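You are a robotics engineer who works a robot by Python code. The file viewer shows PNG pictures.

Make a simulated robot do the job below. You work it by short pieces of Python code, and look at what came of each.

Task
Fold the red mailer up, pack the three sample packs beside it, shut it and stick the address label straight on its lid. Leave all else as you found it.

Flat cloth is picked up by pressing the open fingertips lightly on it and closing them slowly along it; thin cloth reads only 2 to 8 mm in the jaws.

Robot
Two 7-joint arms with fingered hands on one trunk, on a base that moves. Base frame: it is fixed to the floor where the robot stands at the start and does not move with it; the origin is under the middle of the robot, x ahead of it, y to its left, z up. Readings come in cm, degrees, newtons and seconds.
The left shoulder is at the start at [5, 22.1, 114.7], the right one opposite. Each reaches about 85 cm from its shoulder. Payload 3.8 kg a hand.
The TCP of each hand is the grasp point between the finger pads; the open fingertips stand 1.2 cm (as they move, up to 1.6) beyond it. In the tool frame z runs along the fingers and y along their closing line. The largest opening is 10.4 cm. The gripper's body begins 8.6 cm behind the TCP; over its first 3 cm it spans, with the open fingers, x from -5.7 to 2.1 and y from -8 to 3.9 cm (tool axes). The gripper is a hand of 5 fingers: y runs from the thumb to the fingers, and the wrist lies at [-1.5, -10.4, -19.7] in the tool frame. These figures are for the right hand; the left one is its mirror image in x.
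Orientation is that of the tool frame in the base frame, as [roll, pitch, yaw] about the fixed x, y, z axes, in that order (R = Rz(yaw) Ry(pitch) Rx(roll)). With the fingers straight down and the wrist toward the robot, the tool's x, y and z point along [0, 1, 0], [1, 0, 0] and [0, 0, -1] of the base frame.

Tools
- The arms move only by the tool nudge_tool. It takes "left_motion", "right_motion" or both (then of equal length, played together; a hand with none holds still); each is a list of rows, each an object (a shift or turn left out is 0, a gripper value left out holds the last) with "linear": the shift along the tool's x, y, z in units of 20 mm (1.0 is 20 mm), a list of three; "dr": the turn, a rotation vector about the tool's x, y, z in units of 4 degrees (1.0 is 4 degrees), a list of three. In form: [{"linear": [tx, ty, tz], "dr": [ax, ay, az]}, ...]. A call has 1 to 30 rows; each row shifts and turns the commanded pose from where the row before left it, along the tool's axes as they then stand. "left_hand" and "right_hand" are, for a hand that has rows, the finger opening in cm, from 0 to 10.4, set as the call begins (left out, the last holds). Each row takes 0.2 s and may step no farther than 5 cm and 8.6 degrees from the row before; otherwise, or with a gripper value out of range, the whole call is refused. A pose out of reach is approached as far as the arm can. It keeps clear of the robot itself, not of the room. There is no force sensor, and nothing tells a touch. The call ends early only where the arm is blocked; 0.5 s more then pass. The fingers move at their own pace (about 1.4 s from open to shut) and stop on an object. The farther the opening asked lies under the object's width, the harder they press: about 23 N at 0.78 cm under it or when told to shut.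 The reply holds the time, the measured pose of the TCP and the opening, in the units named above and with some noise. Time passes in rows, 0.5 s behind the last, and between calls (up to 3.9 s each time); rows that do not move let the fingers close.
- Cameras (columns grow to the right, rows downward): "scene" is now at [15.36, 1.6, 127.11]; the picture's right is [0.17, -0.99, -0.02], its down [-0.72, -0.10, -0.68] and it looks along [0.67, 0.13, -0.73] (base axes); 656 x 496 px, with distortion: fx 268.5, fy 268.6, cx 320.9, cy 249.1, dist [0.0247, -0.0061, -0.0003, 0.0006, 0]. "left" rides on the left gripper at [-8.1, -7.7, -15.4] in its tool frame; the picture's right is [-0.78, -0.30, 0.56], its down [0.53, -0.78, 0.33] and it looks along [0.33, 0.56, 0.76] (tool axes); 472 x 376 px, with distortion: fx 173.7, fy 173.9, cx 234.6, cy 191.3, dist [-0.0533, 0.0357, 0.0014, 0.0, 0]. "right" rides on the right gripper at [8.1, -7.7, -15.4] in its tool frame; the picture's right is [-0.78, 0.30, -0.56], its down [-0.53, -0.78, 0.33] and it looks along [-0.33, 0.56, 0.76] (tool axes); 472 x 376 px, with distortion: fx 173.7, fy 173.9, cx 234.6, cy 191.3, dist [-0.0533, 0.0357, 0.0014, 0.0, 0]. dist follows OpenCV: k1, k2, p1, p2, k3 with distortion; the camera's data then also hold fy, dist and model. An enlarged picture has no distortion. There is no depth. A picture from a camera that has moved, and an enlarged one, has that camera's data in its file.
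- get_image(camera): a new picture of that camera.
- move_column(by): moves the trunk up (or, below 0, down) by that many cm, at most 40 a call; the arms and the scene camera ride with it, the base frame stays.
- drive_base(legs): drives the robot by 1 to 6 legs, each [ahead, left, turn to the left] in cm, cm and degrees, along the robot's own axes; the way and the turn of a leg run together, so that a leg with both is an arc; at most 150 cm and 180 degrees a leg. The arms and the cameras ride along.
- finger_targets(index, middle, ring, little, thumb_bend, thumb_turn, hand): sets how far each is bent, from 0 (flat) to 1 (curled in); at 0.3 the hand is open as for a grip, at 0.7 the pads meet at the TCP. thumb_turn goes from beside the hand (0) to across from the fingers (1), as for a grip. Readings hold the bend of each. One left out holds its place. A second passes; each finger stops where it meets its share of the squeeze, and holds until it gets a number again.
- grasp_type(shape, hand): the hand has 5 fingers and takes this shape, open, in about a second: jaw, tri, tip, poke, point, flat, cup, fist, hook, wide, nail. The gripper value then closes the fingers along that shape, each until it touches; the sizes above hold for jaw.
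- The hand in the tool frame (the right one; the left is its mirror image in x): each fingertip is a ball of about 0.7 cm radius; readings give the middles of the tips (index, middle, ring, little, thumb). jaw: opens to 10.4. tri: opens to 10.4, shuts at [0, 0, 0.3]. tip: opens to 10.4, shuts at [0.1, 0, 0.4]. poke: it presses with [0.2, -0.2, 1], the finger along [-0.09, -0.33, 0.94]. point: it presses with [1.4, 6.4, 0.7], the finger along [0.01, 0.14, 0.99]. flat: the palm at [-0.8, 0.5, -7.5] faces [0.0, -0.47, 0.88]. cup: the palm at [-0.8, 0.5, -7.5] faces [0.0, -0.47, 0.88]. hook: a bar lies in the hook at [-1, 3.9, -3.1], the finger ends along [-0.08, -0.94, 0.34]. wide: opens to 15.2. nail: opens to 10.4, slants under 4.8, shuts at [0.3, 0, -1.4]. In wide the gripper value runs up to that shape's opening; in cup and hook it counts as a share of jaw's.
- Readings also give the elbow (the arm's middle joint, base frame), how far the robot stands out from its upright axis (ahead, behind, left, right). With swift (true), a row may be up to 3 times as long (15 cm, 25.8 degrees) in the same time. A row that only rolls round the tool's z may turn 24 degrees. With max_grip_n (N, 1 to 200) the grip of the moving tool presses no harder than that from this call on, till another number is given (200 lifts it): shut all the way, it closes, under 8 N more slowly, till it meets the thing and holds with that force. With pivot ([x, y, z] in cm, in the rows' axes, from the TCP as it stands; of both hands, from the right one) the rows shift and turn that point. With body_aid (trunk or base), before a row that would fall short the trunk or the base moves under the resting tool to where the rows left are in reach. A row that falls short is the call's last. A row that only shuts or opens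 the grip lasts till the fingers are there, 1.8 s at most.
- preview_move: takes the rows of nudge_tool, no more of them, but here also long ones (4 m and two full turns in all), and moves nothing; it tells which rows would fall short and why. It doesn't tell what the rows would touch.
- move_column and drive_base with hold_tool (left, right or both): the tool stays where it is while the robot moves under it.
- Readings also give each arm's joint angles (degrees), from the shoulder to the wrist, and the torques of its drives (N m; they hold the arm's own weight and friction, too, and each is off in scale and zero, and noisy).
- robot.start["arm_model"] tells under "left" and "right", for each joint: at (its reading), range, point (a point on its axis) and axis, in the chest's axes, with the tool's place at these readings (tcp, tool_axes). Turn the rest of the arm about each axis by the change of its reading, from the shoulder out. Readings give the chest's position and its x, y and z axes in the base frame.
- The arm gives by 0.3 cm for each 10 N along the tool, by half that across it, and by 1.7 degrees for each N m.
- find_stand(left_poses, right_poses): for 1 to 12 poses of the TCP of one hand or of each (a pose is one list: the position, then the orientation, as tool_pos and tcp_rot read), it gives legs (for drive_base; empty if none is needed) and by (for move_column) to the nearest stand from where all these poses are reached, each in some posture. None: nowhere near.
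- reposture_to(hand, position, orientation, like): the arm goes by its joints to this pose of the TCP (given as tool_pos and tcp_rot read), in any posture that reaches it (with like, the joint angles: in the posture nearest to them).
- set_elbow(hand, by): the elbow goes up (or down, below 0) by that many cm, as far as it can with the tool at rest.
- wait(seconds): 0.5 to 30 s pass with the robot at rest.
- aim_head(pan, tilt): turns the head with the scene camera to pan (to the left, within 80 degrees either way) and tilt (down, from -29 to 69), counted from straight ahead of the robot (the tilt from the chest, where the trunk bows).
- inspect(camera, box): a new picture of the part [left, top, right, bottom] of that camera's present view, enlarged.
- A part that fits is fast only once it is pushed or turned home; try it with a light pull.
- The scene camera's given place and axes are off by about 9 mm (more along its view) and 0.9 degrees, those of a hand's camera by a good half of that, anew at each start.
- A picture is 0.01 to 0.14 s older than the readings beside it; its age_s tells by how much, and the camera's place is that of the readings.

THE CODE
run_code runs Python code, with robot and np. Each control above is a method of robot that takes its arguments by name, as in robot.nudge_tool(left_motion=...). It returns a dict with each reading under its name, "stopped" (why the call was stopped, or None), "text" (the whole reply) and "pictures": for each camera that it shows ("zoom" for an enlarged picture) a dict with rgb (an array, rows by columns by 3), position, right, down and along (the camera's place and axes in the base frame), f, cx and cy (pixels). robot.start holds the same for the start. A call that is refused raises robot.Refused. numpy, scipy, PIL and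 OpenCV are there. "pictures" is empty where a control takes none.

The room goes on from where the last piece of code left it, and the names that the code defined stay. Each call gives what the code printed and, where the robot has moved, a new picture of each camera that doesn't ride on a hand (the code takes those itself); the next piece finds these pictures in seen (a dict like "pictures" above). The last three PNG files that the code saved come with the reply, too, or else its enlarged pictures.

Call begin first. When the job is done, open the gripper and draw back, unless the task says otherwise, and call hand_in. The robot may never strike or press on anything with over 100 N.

Request:
begin()

```text
The code runs in /workdir/runs/start0.
time: 0.0
left_tool_pos: [53.17, 25.68, 106.86]
left_tcp_rot: [-180.0, -0.1, 89.9]
left_finger_gap: 10.38
left_shape: jaw
left_bend: [0.3, 0.3, 0.3, 0.3, 0.3, 0.97]
left_fingertips: [[-0.65, 5.8, 0.36], [1.13, 5.91, 0.35], [2.83, 6.03, 0.01], [4.23, 5.66, -1.89], [0.05, -5.94, 0.23]]
left_joint angles: [56.7, 32.8, -11.3, 111.7, 37.5, -113.0, 22.6]
left_joint torques: [12.6, 2.62, 3.65, 3.52, -0.16, 0.78, 0.05]
left_elbow: [25.8, 37.44, 100.69]
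right_tool_pos: [48.68, -17.92, 98.19]
right_tcp_rot: [-179.9, 0.0, 90.0]
right_finger_gap: 10.33
right_shape: jaw
right_bend: [0.3, 0.3, 0.3, 0.3, 0.3, 0.97]
right_fingertips: [[0.53, 5.74, 0.27], [-1.04, 5.9, 0.45], [-2.77, 5.91, 0.05], [-4.32, 5.69, -1.85], [0.04, -5.89, 0.18]]
right_joint angles: [37.0, 13.4, -10.3, 126.2, 12.8, -115.1, 17.8]
right_joint torques: [12.01, 1.53, 2.8, 4.4, -0.24, 0.79, -0.1]
right_elbow: [21.72, -28.45, 90.87]
trunk travel left (down, up): [-22.5, 23.1]
robot x, y, heading: [-0.08, 0.07, -0.2]
stands out: [60.8, 31.6, 44.9, 34.3]
chest position: [1.1, -0.05, 115.38]
chest axes: [[0.99, 0.0, -0.1411], [0.0, 1.0, 0.0], [0.1411, 0.0, 0.99]]
head pan, tilt: [9.6, 39.0]
at 0 s; pictures: scene
```

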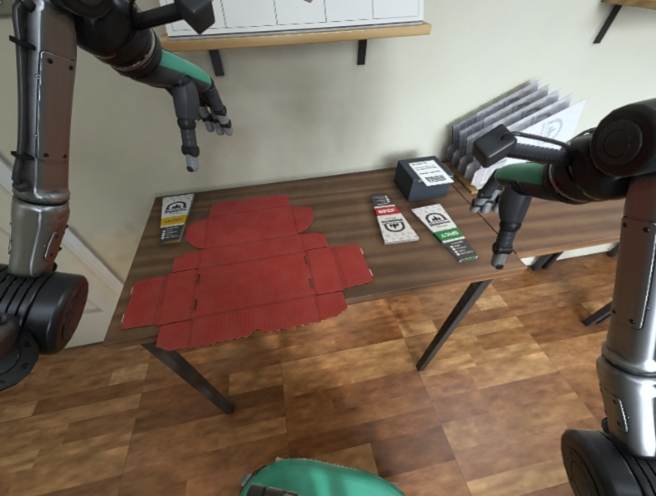

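```python
import json
from PIL import Image
print(robot.start.keys())
print(robot.start['arm_model'])
p=robot.start['pictures']['scene']
print({k:v for k,v in p.items() if k!='rgb'})
def save(p,name):
    Image.fromarray(p['rgb']).save(name)
r=robot.inspect(camera='scene',box=[100,170,400,370]); save(r['pictures']['zoom'],'z1.png')
print(r['text'])
print({k:v for k,v in r['pictures']['zoom'].items() if k!='rgb'}, r['pictures']['zoom']['rgb'].shape)
r=robot.inspect(camera='scene',box=[350,130,530,280]); save(r['pictures']['zoom'],'z2.png')
```

```text
dict_keys(['stopped', 'text', 'time', 'left_tool_pos', 'left_tcp_rot', 'left_finger_gap', 'left_shape', 'left_bend', 'left_fingertips', 'left_joint angles', 'left_joint torques', 'left_elbow', 'right_tool_pos', 'right_tcp_rot', 'right_finger_gap', 'right_shape', 'right_bend', 'right_fingertips', 'right_joint angles', 'right_joint torques', 'right_elbow', 'trunk travel left (down, up)', 'robot x, y, heading', 'stands out', 'chest position', 'chest axes', 'head pan, tilt', 'pictures', 'arm_model'])
{'left': {'at': [56.65, 32.82, -11.3, 111.72, 37.46, -113.0, 22.59], 'range': [[-66.0, 170.0], [-23.0, 147.0], [-147.0, 147.0], [2.0, 144.0], [-164.0, 164.0], [-115.0, 115.0], [-172.0, 172.0]], 'point': [[3.97, 15.2, 0.02], [3.97, 22.11, 0.02], [10.12, 26.85, -4.02], [26.33, 37.45, -11.21], [32.34, 35.04, -2.43], [39.54, 27.16, 17.14], [43.44, 27.16, 13.26]], 'axis': [[0.0, -1.0, 0.0], [0.5495, 0.0, 0.8355], [-0.7021, -0.542, 0.4618], [0.3363, -0.8241, -0.4558], [-0.3232, 0.3536, -0.8778], [-0.271, -0.9233, -0.2721], [-0.7084, -0.0001, 0.7058]], 'slides': [False, False, False, False, False, False, False], 'tcp': [52.66, 25.66, -0.91], 'tool_axes': [[-0.0001, 1.0, 0.0], [0.99, 0.0001, 0.141], [0.141, 0.0, -0.99]]}, 'right': {'at': [37.05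, 13.36, -10.3, 126.2, 12.77, -115.14, 17.81], 'range': [[-66.0, 170.0], [-23.0, 147.0], [-147.0, 147.0], [2.0, 144.0], [-164.0, 164.0], [-115.0, 115.0], [-172.0, 172.0]], 'point': [[3.97, -15.21, 0.02], [3.97, -22.11, 0.02], [9.1, -24.14, -6.78], [23.49, -28.35, -20.99], [29.53, -25.69, -12.31], [36.38, -19.52, 7.99], [40.28, -19.52, 4.11]], 'axis': [[0.0, -1.0, 0.0], [-0.798, 0.0, -0.6027], [0.5864, -0.2311, -0.7764], [0.0056, -0.9573, 0.2892], [0.3074, 0.2768, 0.9104], [0.2158, -0.9521, 0.2167], [0.7084, 0.0, -0.7058]], 'slides': [False, False, False, False, False, False, False], 'tcp': [49.51, -18.02, -10.06], 'tool_axes': [[0.0, 1.0, 0.0], [0.99, 0.0, 0.141], [0.141, 0.0, -0.99]]}}
{'position': array([ 15.36,   1.6 , 127.11]), 'right': array([ 0.1653, -0.986 , -0.0235]), 'down': array([-0.7235, -0.105 , -0.6823]), 'along': array([ 0.6702,  0.1298, -0.7307]), 'f': 268.5, 'cx': 320.9, 'cy': 249.1, 'fy': 268.6, 'dist': array([ 0.0247, -0.0061, -0.0003,  0.0006,  0.    ]), 'model': 'radial', 'age_s': 0.127}
2.21 times; it has an f, cx and cy of its own
{'position': array([ 15.36,   1.6 , 127.11]), 'right': array([ 0.1653, -0.986 , -0.0235]), 'down': array([-0.7235, -0.105 , -0.6823]), 'along': array([ 0.6702,  0.1298, -0.7307]), 'f': 592.7, 'cx': 481.7, 'cy': 205.0, 'age_s': 0.127} (502, 656, 3)
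at 0 s; pictures: z1.png, z2.png
```

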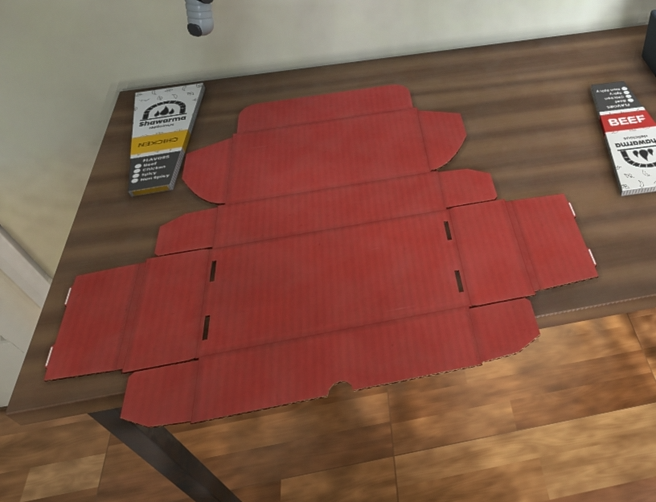

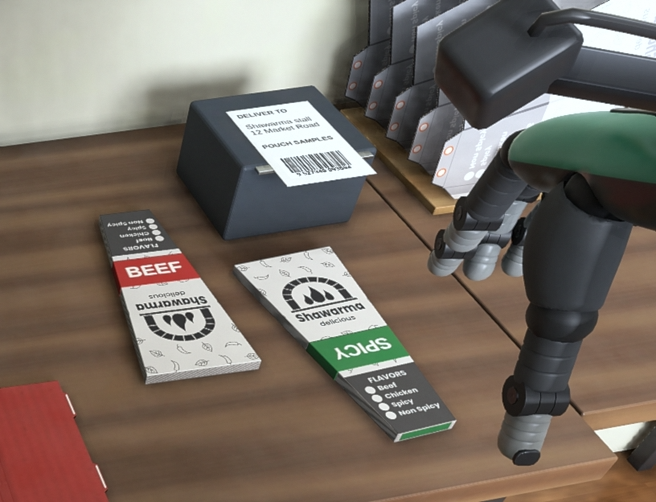

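```python
r=robot.aim_head(pan=12,tilt=0)
print(r['text'])
r=robot.get_image(camera='scene'); save(r['pictures']['scene'],'a.png')
```

```text
time: 1.4
left_tool_pos: [53.17, 25.68, 106.87]
left_tcp_rot: [-180.0, -0.1, 89.9]
left_finger_gap: 10.38
left_shape: jaw
left_bend: [0.3, 0.3, 0.3, 0.3, 0.3, 0.97]
left_fingertips: [[-0.65, 5.8, 0.36], [1.13, 5.91, 0.35], [2.83, 6.03, 0.01], [4.23, 5.66, -1.89], [0.05, -5.94, 0.23]]
left_joint angles: [56.7, 32.8, -11.3, 111.7, 37.5, -113.0, 22.6]
left_joint torques: [12.72, 2.61, 3.42, 3.69, -0.16, 0.79, 0.05]
left_elbow: [25.8, 37.44, 100.69]
right_tool_pos: [48.68, -17.92, 98.19]
right_tcp_rot: [-179.9, 0.0, 90.0]
right_finger_gap: 10.33
right_shape: jaw
right_bend: [0.3, 0.3, 0.3, 0.3, 0.3, 0.97]
right_fingertips: [[0.53, 5.74, 0.27], [-1.04, 5.9, 0.45], [-2.77, 5.91, 0.05], [-4.32, 5.69, -1.85], [0.04, -5.89, 0.18]]
right_joint angles: [37.0, 13.4, -10.3, 126.2, 12.8, -115.1, 17.8]
right_joint torques: [12.05, 1.64, 2.93, 4.56, -0.25, 0.78, -0.07]
right_elbow: [21.72, -28.45, 90.87]
trunk travel left (down, up): [-22.5, 23.1]
robot x, y, heading: [-0.08, 0.07, -0.2]
stands out: [60.8, 31.6, 44.9, 34.3]
chest position: [1.1, -0.05, 115.38]
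chest axes: [[0.99, 0.0, -0.1411], [0.0, 1.0, 0.0], [0.1411, 0.0, 0.99]]
head pan, tilt: [12.1, 0.0]
at 1 s; pictures: scene, a.png
```

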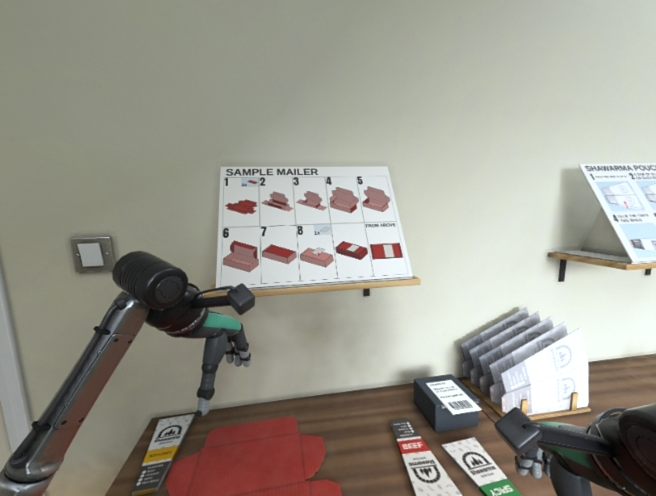

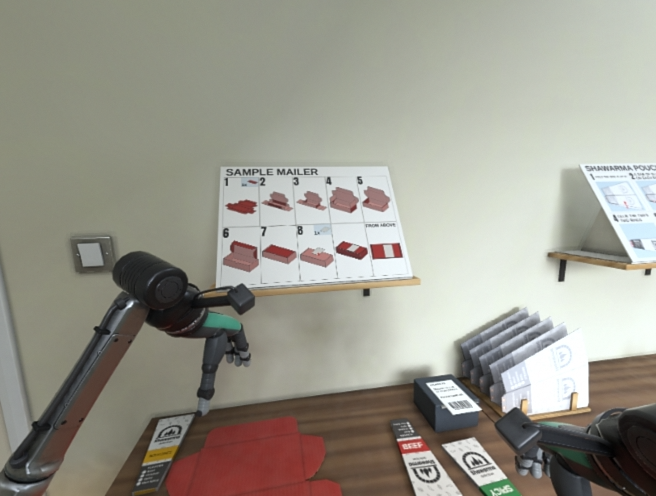

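```python
for i,b in enumerate([[215,160,330,240],[300,160,415,240],[212,215,322,290]]):
    r=robot.inspect(camera='scene',box=b); save(r['pictures']['zoom'],f'z{i}.png')
```

```text
at 1 s; pictures: z0.png, z1.png, z2.png
```

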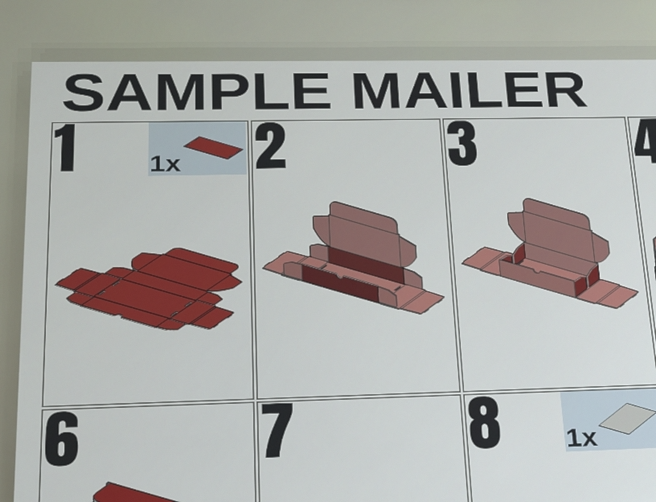

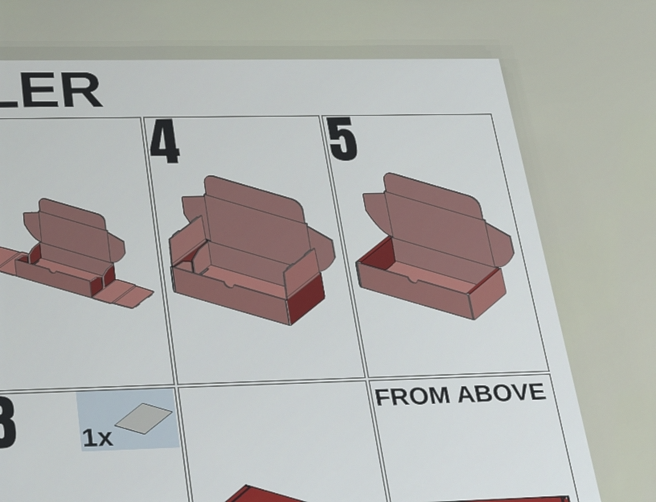

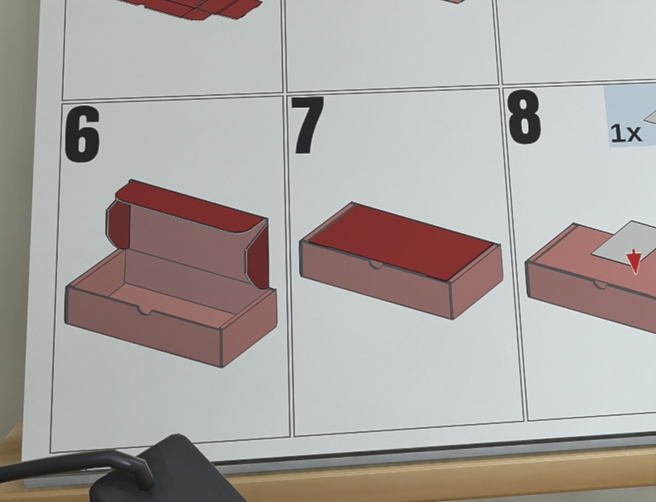

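```python
for i,b in enumerate([[300,215,415,290],[220,170,300,230],[290,170,370,230]]):
    r=robot.inspect(camera='scene',box=b); save(r['pictures']['zoom'],f'z{i}.png')
```

```text
at 1 s; pictures: z0.png, z1.png, z2.png
```

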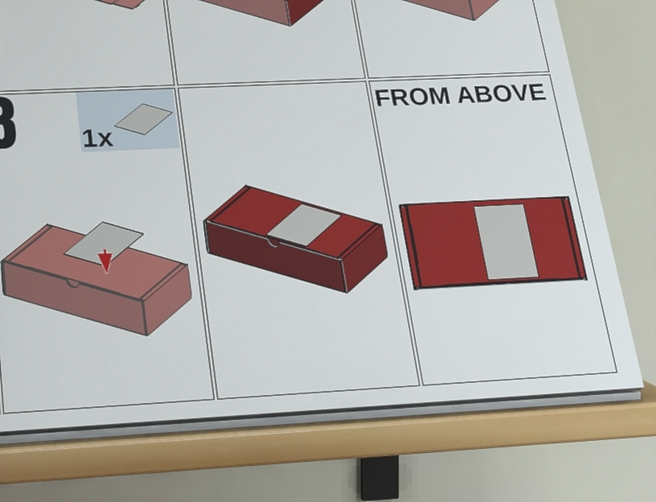

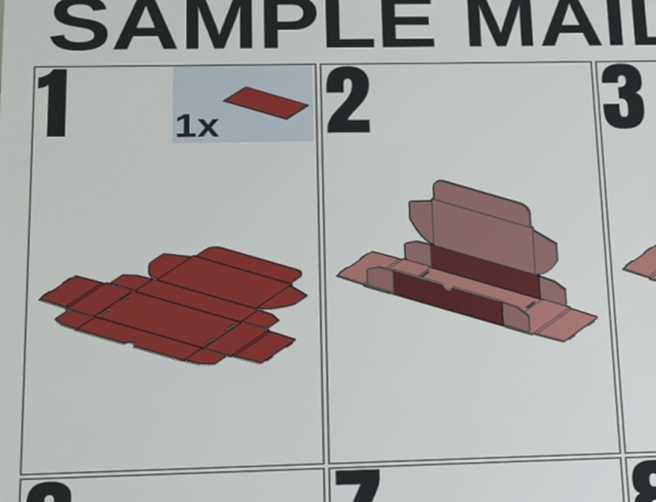

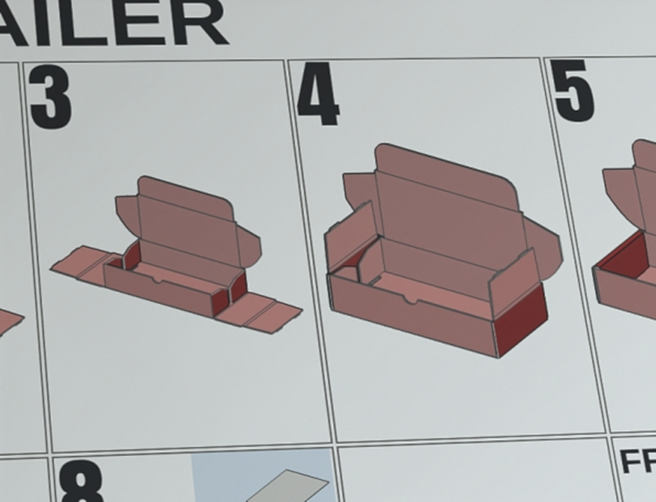

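```python
import cv2
helper = r'''
import numpy as np, cv2, time
from PIL import Image, ImageDraw
from scipy.spatial.transform import Rotation as Rot
np.set_printoptions(precision=2,suppress=True,linewidth=160)
S={}
def upd(r):
    for k,v in r.items():
        if k not in ('pictures','text'): S[k]=v
    return r
def save(p,name):
    Image.fromarray(p['rgb'] if isinstance(p,dict) else p).save(name)
def Rm(rpy): return Rot.from_euler('xyz',rpy,degrees=True).as_matrix()
def rpy(R): return Rot.from_matrix(R).as_euler('xyz',degrees=True)
def Rv(axis,deg):
    a=np.array(axis,float); return Rot.from_rotvec(a/np.linalg.norm(a)*np.radians(deg)).as_matrix()
def pose(h): return np.array(S[h+'_tool_pos'],float), Rm(S[h+'_tcp_rot'])
def Kd(p):
    K=np.array([[p['f'],0,p['cx']],[0,p.get('fy',p['f']),p['cy']],[0,0,1.]])
    d=np.array(p['dist'],float) if 'dist' in p else np.zeros(5)
    return K,d
def camR(p):
    M=np.array([p['right'],p['down'],p['along']],float)
    u,s,vt=np.linalg.svd(M); return u@vt
def ray(p,uv):
    K,d=Kd(p)
    n=cv2.undistortPointsIter(np.array([[uv]],float),K,d,None,None,(3,50,1e-9))[0,0] if hasattr(cv2,'undistortPointsIter') else cv2.undistortPoints(np.array([[uv]],float),K,d)[0,0]
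    v=camR(p).T@np.array([n[0],n[1],1.])
    return np.array(p['position'],float), v/np.linalg.norm(v)
def onz(p,uv,z):
    o,v=ray(p,uv); return o+v*(z-o[2])/v[2]
def onplane(p,uv,p0,n):
    o,v=ray(p,uv); n=np.array(n,float); return o+v*((np.array(p0)-o)@n)/(v@n)
def proj(p,P):
    P=np.atleast_2d(np.array(P,float)); K,d=Kd(p)
    C=(P-np.array(p['position']))@camR(p).T
    uv=cv2.projectPoints(C,np.zeros(3),np.zeros(3),K,d)[0][:,0]
    return uv
def tri(obs):
    A=np.zeros((3,3)); b=np.zeros(3); L=[]
    for p,uv in obs:
        o,v=ray(p,uv); M=np.eye(3)-np.outer(v,v); A+=M; b+=M@o; L.append((o,M))
    X=np.linalg.solve(A,b)
    return X,[float(np.round(np.linalg.norm(M@(X-o)),2)) for o,M in L]
def pic(c,name=None):
    p=robot.get_image(camera=c)['pictures'][c]
    if name: save(p,name)
    return p
def zoom(c,box,name=None):
    p=robot.inspect(camera=c,box=[int(b) for b in box])['pictures']['zoom']
    if name: save(p,name)
    return p
def ortho(p,z,x0,x1,y0,y1,s=15,name=None,grid=5):
    # top view: up=+x, left=+y
    xs=np.arange(x1,x0,-1/s); ys=np.arange(y1,y0,-1/s)
    X,Y=np.meshgrid(xs,ys,indexing='ij')
    P=np.stack([X.ravel(),Y.ravel(),np.full(X.size,z)],1)
    C=(P-np.array(p['position']))@camR(p).T
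    K,d=Kd(p); x=C[:,0]/C[:,2]; y=C[:,1]/C[:,2]; r2=x*x+y*y
    f=1+d[0]*r2+d[1]*r2*r2
    xd=x*f+2*d[2]*x*y+d[3]*(r2+2*x*x); yd=y*f+d[2]*(r2+2*y*y)+2*d[3]*x*y
    u=K[0,0]*xd+K[0,2]; v=K[1,1]*yd+K[1,2]
    u[C[:,2]<=0]=-1
    im=cv2.remap(p['rgb'],u.reshape(X.shape).astype(np.float32),v.reshape(X.shape).astype(np.float32),cv2.INTER_CUBIC)
    if grid:
        I=Image.fromarray(im); D=ImageDraw.Draw(I)
        for gx in np.arange(np.ceil(x0/grid)*grid,x1,grid):
            D.text((0,(x1-gx)*s-5),'%g'%gx,fill=(255,255,0))
            for gy in np.arange(np.ceil(y0/grid)*grid,y1,grid):
                a,b=(y1-gy)*s,(x1-gx)*s
                D.line([a-3,b,a+3,b],fill=(0,255,255)); D.line([a,b-3,a,b+3],fill=(0,255,255))
        for gy in np.arange(np.ceil(y0/grid)*grid,y1,grid):
            D.text(((y1-gy)*s-5,0),'%g'%gy,fill=(255,255,0))
        im=np.array(I)
    if name: save(im,name)
    return im
'''
open('h1.py','w').write(helper); exec(helper)
upd(robot.aim_head(pan=10,tilt=39))
ps=pic('scene'); pl=pic('left','l.png'); pr=pic('right','r.png')
print({k:v for k,v in pl.items() if k!='rgb'})
print({k:v for k,v in pr.items() if k!='rgb'})
```

```text
{'position': array([ 45.42,  17.46, 122.29]), 'right': array([-0.29, -0.78, -0.56]), 'down': array([-0.78,  0.53, -0.33]), 'along': array([ 0.56,  0.33, -0.76]), 'f': 173.7, 'cx': 234.6, 'cy': 191.3, 'fy': 173.9, 'dist': array([-0.05,  0.04,  0.  ,  0.  ,  0.  ]), 'model': 'radial', 'age_s': 0.109}
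{'position': array([ 41.08,  -9.86, 113.79]), 'right': array([ 0.3 , -0.78,  0.56]), 'down': array([-0.78, -0.54, -0.33]), 'along': array([ 0.56, -0.34, -0.76]), 'f': 173.7, 'cx': 234.6, 'cy': 191.3, 'fy': 173.9, 'dist': array([-0.05,  0.04,  0.  ,  0.  ,  0.  ]), 'model': 'radial', 'age_s': 0.124}
at 3 s; pictures: scene, l.png, r.png
```

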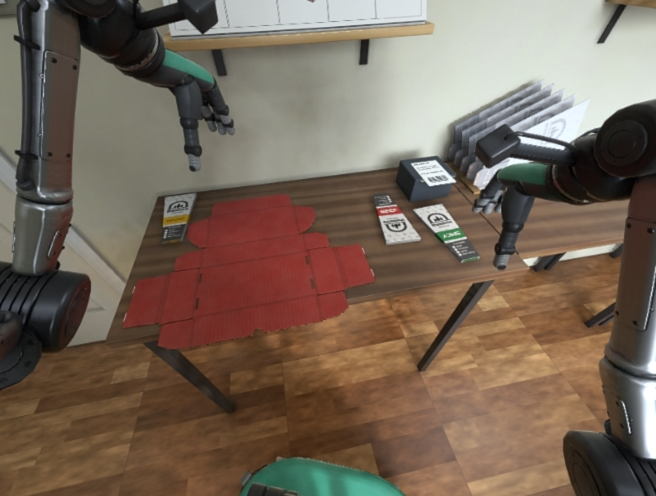

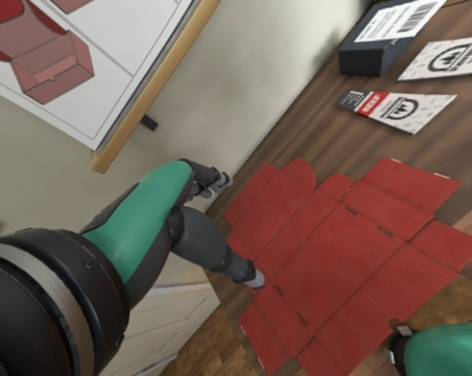

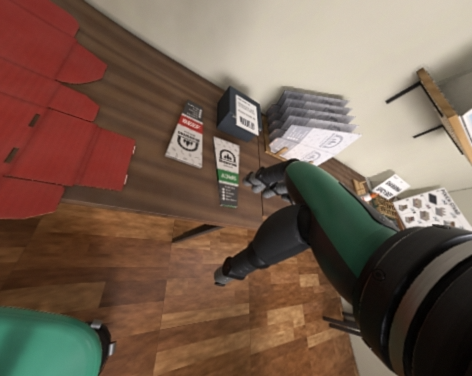

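```python
zs=zoom('scene',[280,215,400,325],'z0.png')
zl=zoom('left',[320,130,472,260],'z1.png')
zr=zoom('right',[0,90,160,230],'z2.png')
```

```text
at 3 s; pictures: z0.png, z1.png, z2.png
```

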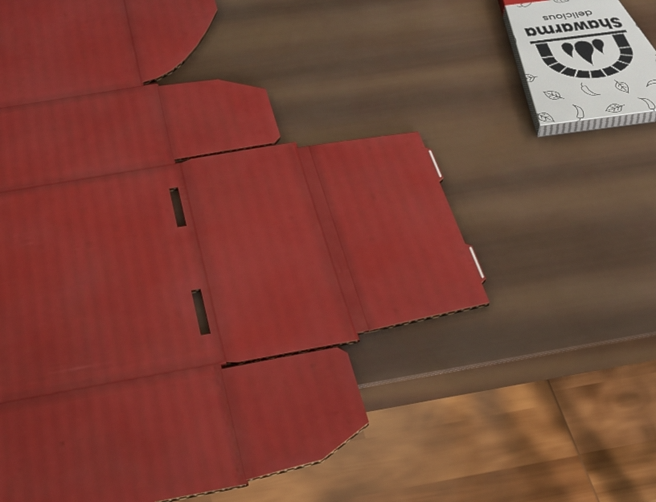

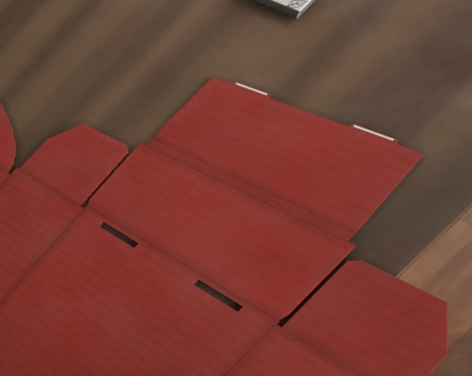

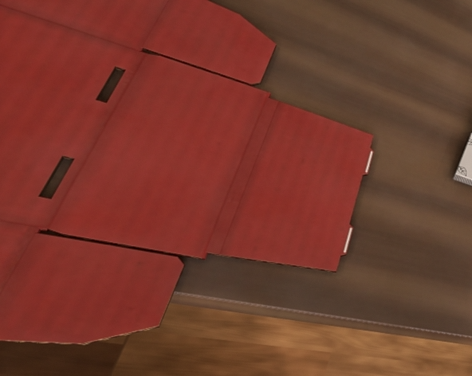

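```python
pts={'slotfar':[(178,207),(119,235),(111,84)],'slotnear':[(201,312),(218,295),(56,177)],'c_far':[(417,132),(211,79),(372,135)],'c_near':[(489,303),(423,154),(337,270)]}
for k,v in pts.items():
    print(k,tri(list(zip([zs,zl,zr],v))), tri([(zl,v[1]),(zr,v[2])]), tri([(zs,v[0]),(zr,v[2])]))
```

```text
slotfar (array([55.8 , 12.62, 78.09]), [0.69, 0.47, 0.61]) (array([55.82, 12.29, 77.84]), [0.4, 0.4]) (array([57.16, 13.52, 76.28]), [0.33, 0.33])
slotnear (array([49.52, 10.18, 77.94]), [0.66, 0.42, 0.56]) (array([49.51,  9.85, 77.73]), [0.35, 0.35]) (array([50.42, 10.86, 76.39]), [0.36, 0.36])
c_far (array([62.96,  0.73, 78.25]), [0.65, 0.47, 0.66]) (array([63.08,  0.37, 77.81]), [0.44, 0.44]) (array([65.02,  1.1 , 75.99]), [0.37, 0.37])
c_near (array([52.28, -3.61, 77.97]), [0.62, 0.47, 0.67]) (array([52.31, -3.99, 77.66]), [0.47, 0.47]) (array([53.55, -3.49, 76.  ]), [0.39, 0.39])
at 3 s; pictures: none, as the robot has not moved
```

```python
zs=zoom('scene',[100,170,400,370])
ortho(zs,77,30,85,-15,60,s=12,name='o1.png')
ortho(ps,77,30,100,-70,65,s=7,name='o2.png',grid=10);
```

```text
at 3 s; pictures: o1.png, o2.png
```

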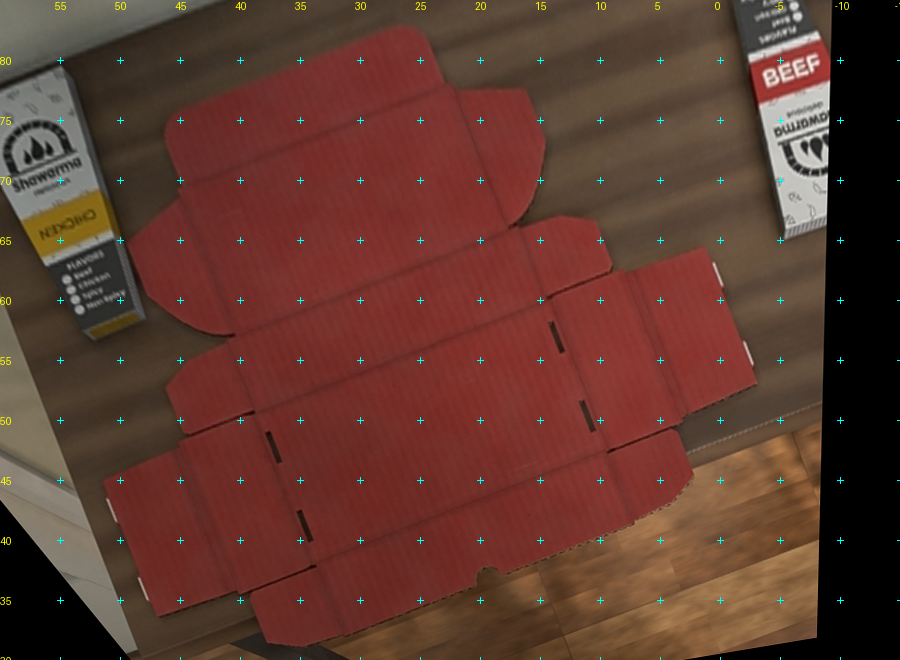

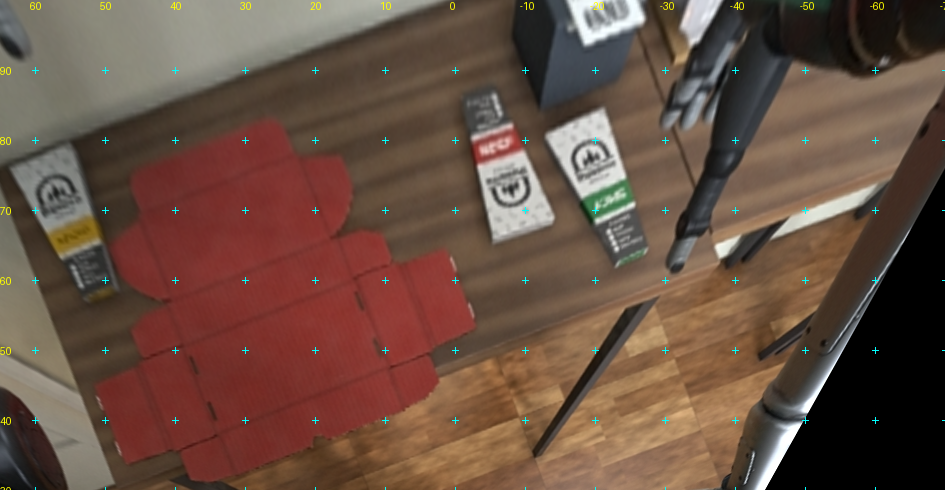

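```python
upd(robot.aim_head(pan=70,tilt=25)); pic('scene','a.png')
upd(robot.aim_head(pan=-60,tilt=25)); pic('scene','b.png')
upd(robot.aim_head(pan=10,tilt=60)); 
```

```text
at 9 s; pictures: scene, a.png, b.png
```

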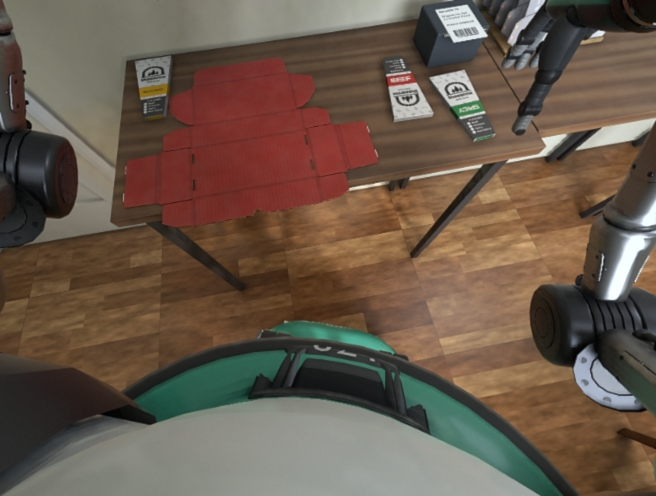

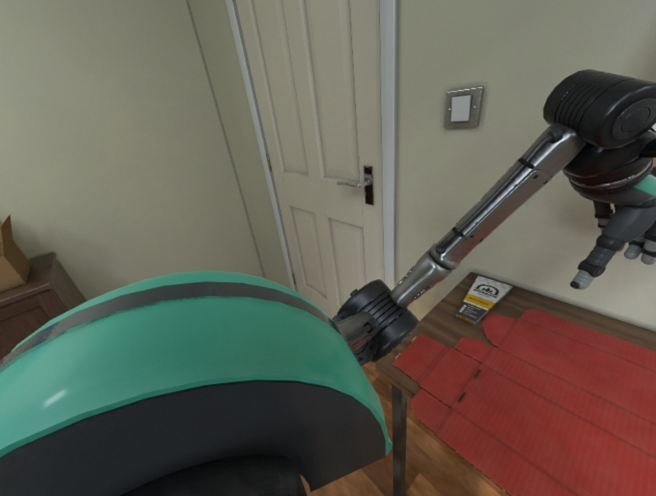

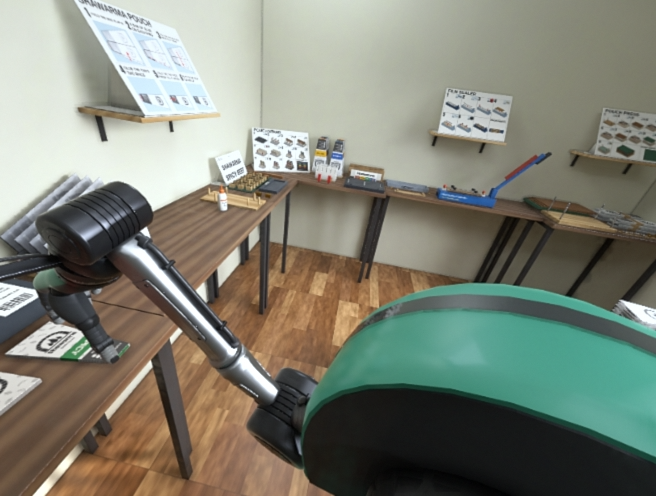

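```python
print('shelf',tri([(ps,(168,46)),(pl,(97,168))]))
r=upd(robot.drive_base(legs=[[4,6.5,21]])); print(r['text'])
upd(robot.aim_head(pan=0,tilt=42));
```

```text
shelf (array([ 61.33,  33.31, 117.99]), [0.41, 0.41])
time: 10.6
left_tool_pos: [42.95, 50.22, 106.85]
left_tcp_rot: [180.0, -0.1, 111.3]
left_finger_gap: 10.38
left_shape: jaw
left_bend: [0.3, 0.3, 0.3, 0.3, 0.3, 0.97]
left_fingertips: [[-0.65, 5.8, 0.36], [1.13, 5.91, 0.35], [2.83, 6.03, 0.01], [4.23, 5.66, -1.89], [0.05, -5.94, 0.23]]
left_joint angles: [56.6, 32.8, -11.3, 111.7, 37.5, -112.9, 22.6]
left_joint torques: [12.86, 2.82, 3.59, 3.54, -0.27, 0.71, 0.05]
left_elbow: [13.07, 51.42, 100.33]
right_tool_pos: [54.73, 7.86, 98.19]
right_tcp_rot: [-179.9, 0.0, 111.3]
right_finger_gap: 10.33
right_shape: jaw
right_bend: [0.3, 0.3, 0.3, 0.3, 0.3, 0.97]
right_fingertips: [[0.53, 5.74, 0.27], [-1.04, 5.9, 0.45], [-2.77, 5.91, 0.05], [-4.32, 5.69, -1.85], [0.04, -5.89, 0.18]]
right_joint angles: [37.0, 13.4, -10.3, 126.2, 12.7, -115.2, 17.8]
right_joint torques: [11.55, 1.36, 2.97, 4.8, -0.15, 0.88, -0.08]
right_elbow: [32.99, -11.57, 91.04]
trunk travel left (down, up): [-22.5, 23.1]
robot x, y, heading: [3.15, 6.9, 21.5]
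stands out: [60.7, 37.8, 44.8, 36.2]
chest position: [3.99, 7.3, 115.16]
chest axes: [[0.9221, 0.3606, -0.1405], [-0.3641, 0.9314, 0.0012], [0.1313, 0.0501, 0.9901]]
head pan, tilt: [10.0, 59.9]
at 12 s; pictures: scene
```

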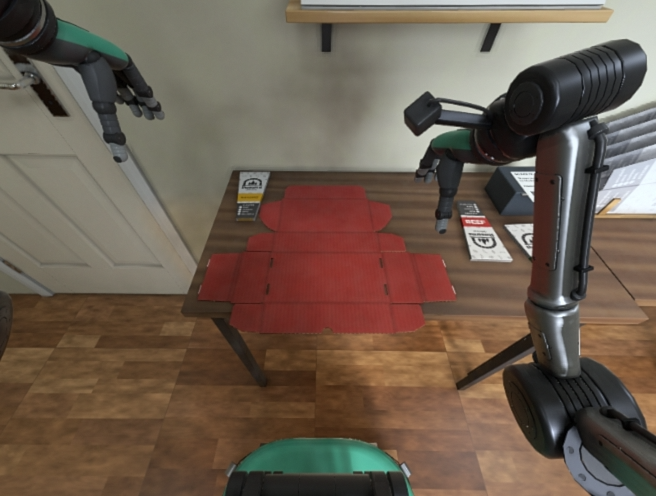

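```python
helper2 = r'''
from scipy.optimize import least_squares
TO=np.array([49,23.7,0.]); TR=Rv([0,0,1],21.3)
def toT(p): return TR.T@(np.array(p,float)-TO)
def frT(p): return TR@np.array(p,float)+TO
def pose(h): return toT(S[h+'_tool_pos']), TR.T@Rm(S[h+'_tcp_rot'])
def tips(h):
    p,R=pose(h); return p+np.array(S[h+'_fingertips'])@R.T
CAL={c:np.zeros(6) for c in ('scene','left','right')}
def fixcam(p,c,cal=None):
    q=dict(p); q['cam']=c
    if 'raw' not in q:
        q['raw']=(toT(p['position']),camR(p)@TR)
    o,M=q['raw']; k=CAL[c] if cal is None else cal
    q['position']=o+M.T@k[:3]
    M2=Rot.from_rotvec(np.radians(k[3:])).as_matrix()@M
    q['right'],q['down'],q['along']=M2
    return q
def pic(c,name=None):
    p=fixcam(robot.get_image(camera=c)['pictures'][c],c)
    if name: save(p,name)
    return p
def zoom(c,box,name=None):
    p=fixcam(robot.inspect(camera=c,box=[int(b) for b in box])['pictures']['zoom'],c)
    if name: save(p,name)
    return p
def look(c,P,size,name=None):
    # zoom at 3D point P (table frame), field 'size' cm wide
    p=pic(c); uv=proj(p,P)[0]; d=(np.array(P)-p['position'])@p['along']
    H,W=p['rgb'].shape[:2]
    w=min(max(size/d*p['f'],W/6.),W); h=w*H/W
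    l=np.clip(uv[0]-w/2,0,W-w); t=np.clip(uv[1]-h/2,0,H-h)
    return zoom(c,[l,t,l+w,t+h],name)
CMD={}
def sync(h=None):
    for k in ([h] if h else ['left','right']): CMD[k]=pose(k)
def st(h=None):
    for k in ([h] if h else ['left','right']):
        p,R=pose(k); e=p-CMD[k][0]; er=np.degrees(Rot.from_matrix(R@CMD[k][1].T).as_rotvec())
        print(k,'pos',p,'rpy',rpy(R).round(1),'err',e,er.round(1),'gap',S[k+'_finger_gap'],'q',np.array(S[k+'_joint angles']).round(0))
def interp(a,b,n):
    p0,R0=a;p1,R1=b; w=Rot.from_matrix(R0.T@R1).as_rotvec()
    return [(p0+(p1-p0)*i/n, R0@Rot.from_rotvec(w*i/n).as_matrix()) for i in range(1,n+1)]
def nsteps(a,b,v,w):
    d=np.linalg.norm(b[0]-a[0]); an=np.degrees(Rot.from_matrix(a[1].T@b[1]).magnitude())
    return max(1,int(np.ceil(max(d/v,an/w)-1e-6)))
def rows(a,seq):
    out=[]
    for b in seq:
        out.append({'linear':[float(x) for x in a[1].T@(b[0]-a[0])/2],'dr':[float(x) for x in np.degrees(Rot.from_matrix(a[1].T@b[1]).as_rotvec())/4]}); a=b
    return out
def norm_wp(h,w,prev):
    if w is None: return prev
    if isinstance(w,tuple): return (prev[0] if w[0] is None else np.array(w[0],float), prev[1] if w[1] is None else np.array(w[1],float))
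    return (np.array(w,float),prev[1])
def plan(left=None,right=None,v=3.,w=7.):
    W={h:x for h,x in (('left',left),('right',right)) if x is not None}
    n=max(len(x) for x in W.values()); cur={h:CMD[h] for h in W}; seq={h:[] for h in W}
    for i in range(n):
        nx={h:norm_wp(h,W[h][i] if i<len(W[h]) else None,cur[h]) for h in W}
        m=max(nsteps(cur[h],nx[h],v,w) for h in W)
        for h in W: seq[h]+=interp(cur[h],nx[h],m)
        cur=nx
    return seq
class Stop(Exception): pass
def go(left=None,right=None,v=3.,w=7.,lh=None,rh=None,grip=None,quiet=False,**kw):
    seq=plan(left,right,v,w); N=len(next(iter(seq.values())))
    for i in range(0,N,30):
        a=dict(kw)
        for h in seq: a[h+'_motion']=rows(CMD[h],seq[h][i:i+30])
        if i==0:
            if lh is not None: a['left_hand']=float(lh)
            if rh is not None: a['right_hand']=float(rh)
            if grip is not None: a['max_grip_n']=grip
        r=upd(robot.nudge_tool(**a))
        for h in seq: CMD[h]=seq[h][i:i+30][-1]
        bad=r['stopped'] or any(np.linalg.norm(pose(h)[0]-CMD[h][0])>1.5 for h in seq)
        extra=[l for l in r['text'].split('\n') if l.split(':')[0] not in r]
        if extra: print('  >>',extra)
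        if bad:
            print('STOPPED',r['stopped']); st(); sync(); raise Stop(str(r['stopped']))
    if not quiet:
        for h in seq: st(h)
    return r
def L(*wps,**k): return go(left=list(wps),**k)
def Rr(*wps,**k): return go(right=list(wps),**k)
def mv(h,*wps,**k): return go(**{h:list(wps)},**k)
def prev(left=None,right=None,v=10,w=25):
    seq=plan(left,right,v,w)
    r=robot.preview_move(**{h+'_motion':rows(CMD[h],seq[h]) for h in seq}); print(r['text'])
AM=robot.start['arm_model']
def fk_chest(h,q):
    m=AM[h]; R=np.eye(3); t=np.zeros(3); pts=[]
    for i in range(7):
        p=np.array(m['point'][i]); Ri=Rv(m['axis'][i],q[i]-m['at'][i])
        pts.append(R@p+t)
        t=t+R@(p-Ri@p); R=R@Ri
    return R@np.array(m['tcp'])+t, R@np.array(m['tool_axes']).T, np.array(pts)
def chest():
    return toT(S['chest position']), TR.T@np.array(S['chest axes']).T
def fk(h,q,ch=None):
    c,C=ch or chest(); p,R,pts=fk_chest(h,q); return c+C@p, C@R, c+pts@C.T
def ik(h,p,R,q0=None,ch=None,wq=0.002):
    q0=np.array(S[h+'_joint angles'] if q0 is None else q0,float); rg=np.array(AM[h]['range']); ch=ch or chest()
    q0=np.clip(q0,rg[:,0]+1.1,rg[:,1]-1.1)
    def f(q):
        a,A,_=fk(h,q,ch)
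        return np.r_[a-p,np.degrees(Rot.from_matrix(A@R.T).as_rotvec())*0.5,wq*(q-q0)]
    s=least_squares(f,q0,bounds=(rg[:,0]+1,rg[:,1]-1))
    return s.x, np.linalg.norm(s.fun[:6])
DOWN=np.array([[0,1,0],[1,0,0],[0,0,-1.]]).T
def ori(yaw=0,pitch=0,roll=0):
    # fingers down, wrist toward the robot; pitch>0: fingers tip forward (+x); roll about hand's forward axis; yaw about z
    return Rv([0,0,1],yaw)@Rv([1,0,0],roll)@Rv([0,1,0],-pitch)@DOWN
'''
open('h2.py','w').write(helper2); exec(helper2)
upd(robot.wait(seconds=0.5)); sync(); st()
for h in ('left','right'):
    p,R,pts=fk(h,S[h+'_joint angles']); print(p,rpy(R)); print(pts)
print(chest())
```

```text
left pos [  4.14  27.01 106.82] rpy [180.   -0.1  90. ] err [0. 0. 0.] [0. 0. 0.] gap 10.38 q [  57.   33.  -11.  112.   37. -113.   23.]
right pos [ -0.28 -16.71  98.23] rpy [-179.9    0.    90. ] err [0. 0. 0.] [0. 0. 0.] gap 10.33 q [  37.   13.  -10.  126.   13. -115.   18.]
[  4.03  26.91 106.84] [179.96   0.03  90.03]
[[-44.08  16.46 114.66]
 [-44.08  23.37 114.66]
 [-38.56  28.1  109.79]
 [-23.53  38.7  100.37]
 [-16.34  36.29 108.2 ]
 [ -6.43  28.41 126.55]
 [ -3.11  28.41 122.16]]
[ -0.42 -16.78  98.22] [-179.98    0.02   90.02]
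[[-44.08 -13.95 114.66]
 [-44.08 -20.85 114.66]
 [-39.97 -22.89 107.2 ]
 [-27.74 -27.11  91.1 ]
 [-20.53 -24.45  98.83]
 [-10.87 -18.27 117.95]
 [ -7.55 -18.27 113.55]]
(array([-48.01,   1.26, 115.2 ]), array([[ 0.99,  0.  ,  0.14],
       [-0.  ,  1.  ,  0.  ],
       [-0.14,  0.  ,  0.99]]))
at 12 s; pictures: scene
```

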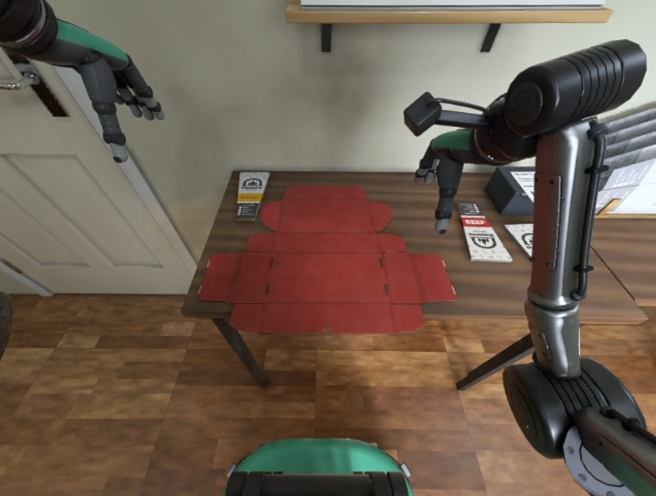

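```python
CP=[]
def mir(p,R):
    M=np.diag([1,-1,1.]); return (M@np.array(p,float), M@R@np.diag([-1,1,1.]))
plist=[([-6,-22,94],ori(10,15)),([-4,-22,92],ori(45,10)),([-10,-16,90],ori(25,25,20)),([2,-25,95],ori(60,0,15)),([-12,-14,96],ori(0,10,15))]
for i,(p,R) in enumerate(plist):
    print(ik('right',np.array(p),R), ik('left',*mir(p,R)))
```

```text
(array([  6.35,  14.06,  10.62, 143.  ,  25.33, -90.37,  -1.2 ]), np.float64(1.0262293649607022)) (array([  7.08,  27.2 ,   2.34, 143.  ,  26.39, -86.03,  13.39]), np.float64(1.3941105957683704))
(array([  18.12,   12.52,   17.25,  125.07,   50.78, -102.72,  -34.19]), np.float64(0.001047161869019542)) (array([ 14.81,  25.89,   8.63, 126.8 ,  57.52, -90.78, -23.49]), np.float64(0.0012440452099440212))
(array([ -9.15,  -7.56,  20.8 , 143.  ,  49.47, -81.65, -22.63]), np.float64(0.14406842814711662)) (array([-13.86,   7.42,  12.47, 143.  ,  49.86, -68.4 , -11.16]), np.float64(0.7279425332794093))
(array([  47.25,   26.04,    2.5 ,   86.21,   66.78, -114.  ,  -36.7 ]), np.float64(0.0012470684291156237)) (array([  46.84,   25.97,   -0.88,   88.54,   68.2 , -111.46,  -33.26]), np.float64(0.0008144163442227129))
(array([  17.25,    6.55,   -2.36,  143.  ,   16.76, -108.39,   20.61]), np.float64(6.001527259950931)) (array([  18.07,    4.24,  -10.33,  143.  ,    8.9 , -108.84,   23.43]), np.float64(5.800325097525452))
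at 12 s; pictures: none, as the robot has not moved
```

```python
r=upd(robot.move_column(by=15,hold_tool='both')); print(r['stopped']); st(); sync(); print(chest())
upd(robot.aim_head(pan=0,tilt=50))
for i,(p,R) in enumerate(plist):
    print(ik('right',np.array(p),R), ik('left',*mir(p,R)))
```

```text
None
left pos [  4.15  26.89 106.66] rpy [-179.9   -0.1   90. ] err [ 0.01 -0.12 -0.16] [-0.   0.1  0. ] gap 10.38 q [ 30.  34. -14. 107.  30. -89.  21.]
right pos [ -0.3  -16.67  98.18] rpy [-179.8    0.    90. ] err [-0.02  0.04 -0.05] [ 0.   0.1 -0. ] gap 10.38 q [ 14.  16. -13. 114.   8. -86.  18.]
(array([-51.55,   1.29, 130.5 ]), array([[ 1.  ,  0.  ,  0.02],
       [ 0.  ,  1.  ,  0.  ],
       [-0.02,  0.  ,  1.  ]]))
(array([-15.47,  24.77,  -0.11, 125.11,  20.12, -53.66,   5.48]), np.float64(0.0009464138054391418)) (array([-12.46,  34.76,  -9.78, 125.77,  14.07, -52.27,  21.39]), np.float64(0.0010953488355782027))
(array([  0.45,  21.26,   6.01, 105.34,  55.  , -71.79, -45.63]), np.float64(0.0014314694401780885)) (array([  1.05,  34.35,  -6.57, 106.97,  59.71, -59.91, -34.62]), np.float64(0.0014176422901269969))
(array([-22.09,   7.2 ,  10.25, 116.02,  61.1 , -50.09, -36.66]), np.float64(0.002097310586647166)) (array([-17.15,  49.12, -19.18, 117.1 ,  43.44, -15.39,  14.13]), np.float64(0.0018094686548307546))
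(array([ 35.75,  18.86,   3.53,  65.84,  53.81, -99.46, -57.97]), np.float64(0.0019019766208838108)) (array([ 35.05,  24.19,  -7.91,  68.65,  63.92, -93.  , -51.77]), np.float64(0.001586491996645841))
(array([-22.73,  14.05,  -5.48, 137.43,  10.07, -62.77,  21.67]), np.float64(0.0008567339099094932)) (array([-17.67,  27.01, -15.82, 137.01,   4.82, -62.58,  39.56]), np.float64(0.001274184478728269))
at 16 s; pictures: scene
```

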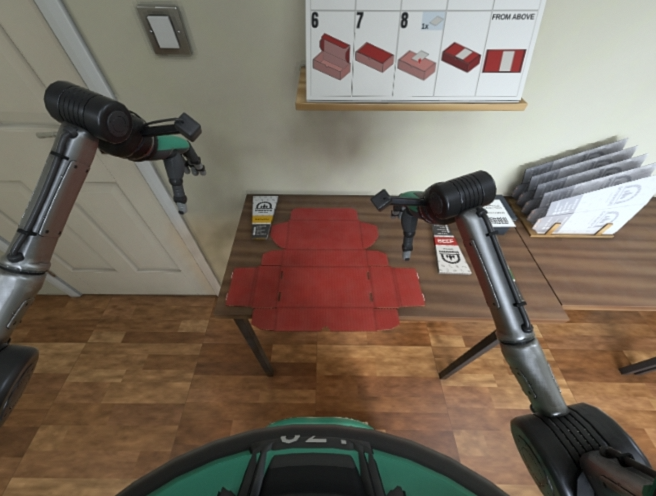

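```python
CP=[]
for i,(p,R) in enumerate(plist):
    go(right=[(np.array(p,float),R)],left=[mir(p,R)])
    upd(robot.wait(seconds=0.5))
    CP+= [pic('left'),pic('right')]
    CP.append(zoom('scene',[210,180,470,377]))
def mosaic(ims,cols,name,scale=1):
    ims=[i['rgb'] if isinstance(i,dict) else i for i in ims]
    h=max(i.shape[0] for i in ims); w=max(i.shape[1] for i in ims); n=len(ims); rws=-(-n//cols)
    M=np.zeros((h*rws,w*cols,3),np.uint8)
    for k,i in enumerate(ims): M[k//cols*h:k//cols*h+i.shape[0],k%cols*w:k%cols*w+i.shape[1]]=i
    if scale!=1: M=cv2.resize(M,None,fx=scale,fy=scale,interpolation=cv2.INTER_AREA)
    save(M,name)
mosaic([p for p in CP if p['cam']!='scene'],4,'m.png',0.75)
```

```text
left pos [-5.92 22.13 93.97] rpy [165.    0.1  80. ] err [ 0.08  0.13 -0.03] [-0.1  0.  -0. ] gap 10.38 q [-12.  36. -10. 126.  14. -52.  23.]
right pos [ -6.05 -22.04  94.07] rpy [164.6  -0.1 100. ] err [-0.05 -0.04  0.07] [ 0.2 -0.4 -0. ] gap 10.38 q [-16.  26.  -0. 126.  20. -53.   7.]
left pos [-4.   22.12 92.2 ] rpy [170.   0.  45.] err [0.   0.12 0.2 ] [ 0. -0.  0.] gap 10.38 q [  9.  54. -25. 108.  70. -43. -24.]
right pos [ -4.06 -22.35  92.1 ] rpy [170.1   0.3 134.9] err [-0.06 -0.35  0.1 ] [-0.3 -0.1 -0.1] gap 10.38 q [  1.  46. -11. 106.  69. -52. -34.]
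left pos [-10.17  15.98  90.18] rpy [154.7  20.1  64.6] err [-0.17 -0.02  0.18] [-0.2 -0.2 -0.3] gap 10.38 q [-20.  43. -13. 118.  52. -20.   0.]
right pos [-10.11 -16.08  90.02] rpy [154.7 -19.8 115. ] err [-0.11 -0.08  0.02] [-0.1 -0.3 -0.1] gap 10.38 q [-24.  32.  -2. 116.  66. -29. -22.]
left pos [ 2.   24.93 95.12] rpy [180.   15.1  29.8] err [ 0.   -0.07  0.12] [-0.   0.1 -0.2] gap 10.38 q [ 43.  41. -37.  69.  90. -78. -48.]
right pos [  2.1  -25.11  95.09] rpy [179.7 -14.9 150.2] err [ 0.1  -0.11  0.09] [ 0.2 -0.2  0.1] gap 10.38 q [ 40.  38. -26.  66.  83. -84. -52.]
left pos [-11.97  13.93  95.97] rpy [169.9  15.2  89.9] err [ 0.03 -0.07 -0.03] [-0.2 -0.1 -0.1] gap 10.38 q [ -8.  47. -27. 137.   5. -61.  61.]
right pos [-11.86 -13.96  96.03] rpy [169.7 -15.4  90.1] err [0.14 0.04 0.03] [ 0.4 -0.3  0. ] gap 10.38 q [-20.  33. -11. 138.  10. -59.  41.]
at 28 s; pictures: scene, m.png
```

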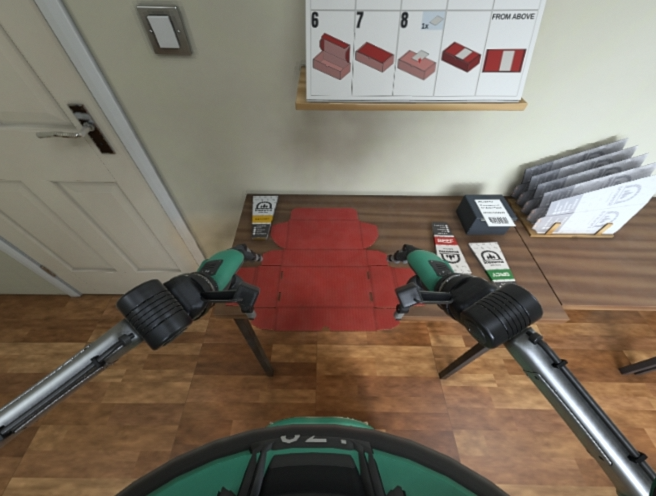

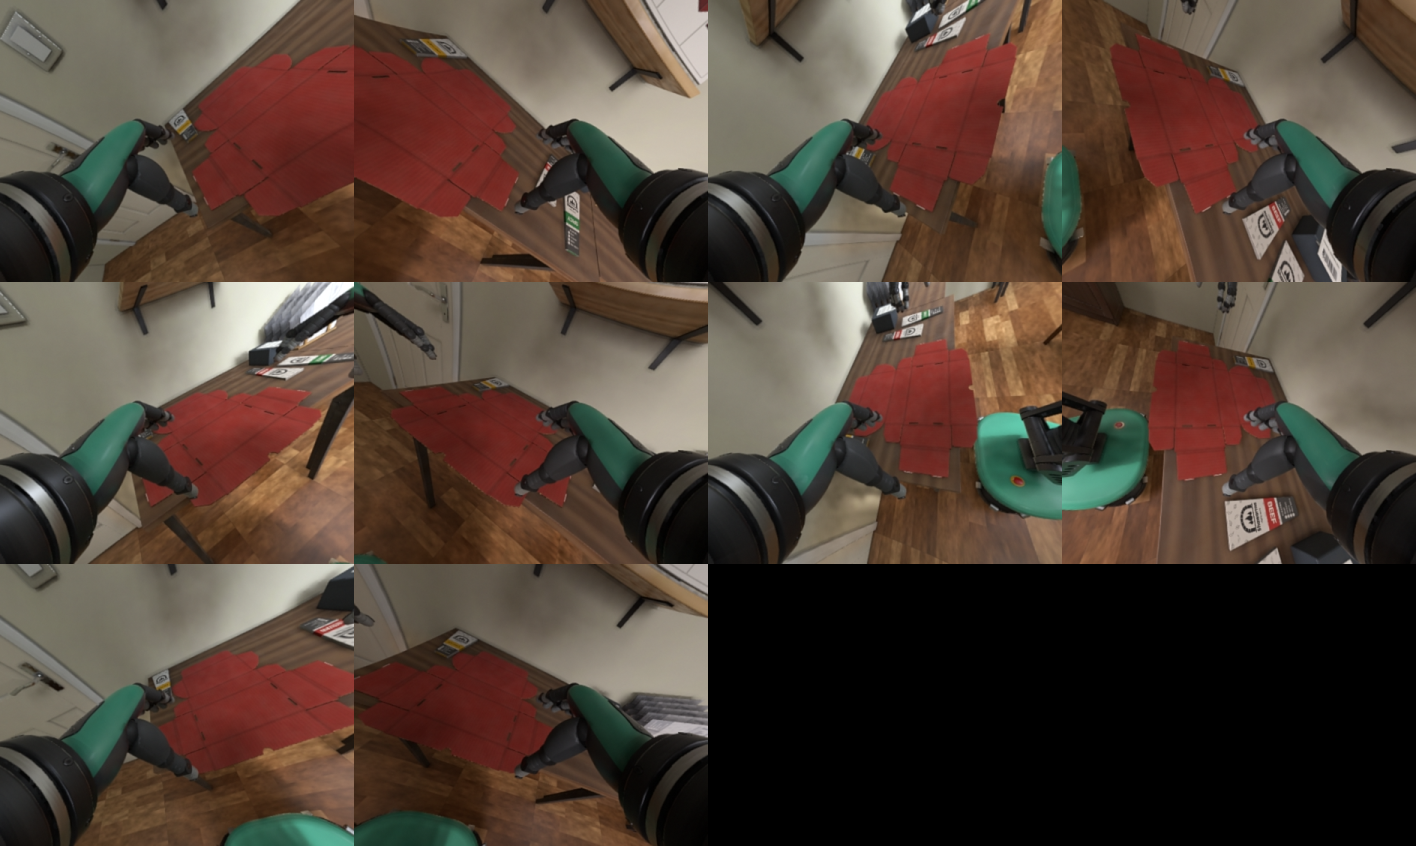

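```python
p,R=np.array([-8,-38,98.]),ori(30,15)
go(right=[(p,R)],left=[mir(p,R)])
upd(robot.wait(seconds=0.5))
CP+= [pic('left'),pic('right')]
ref=zoom('scene',[220,195,430,345],'z0.png'); CP.append(ref)
ortho(ref,77.3,-17,36,-31,31,s=16,name='o1.png');
```

```text
left pos [-8.15 37.81 98.19] rpy [164.9  -0.1  60.1] err [-0.15 -0.19  0.19] [ 0.  -0.1  0.1] gap 10.38 q [-51.  72.  32. 114. 100. -27. -36.]
right pos [ -8.21 -37.78  97.97] rpy [164.8   0.3 120.2] err [-0.21  0.22 -0.03] [-0.2 -0.3  0.2] gap 10.38 q [-44.  68.  30. 110. 102. -33. -43.]
at 31 s; pictures: scene, z0.png, o1.png
```

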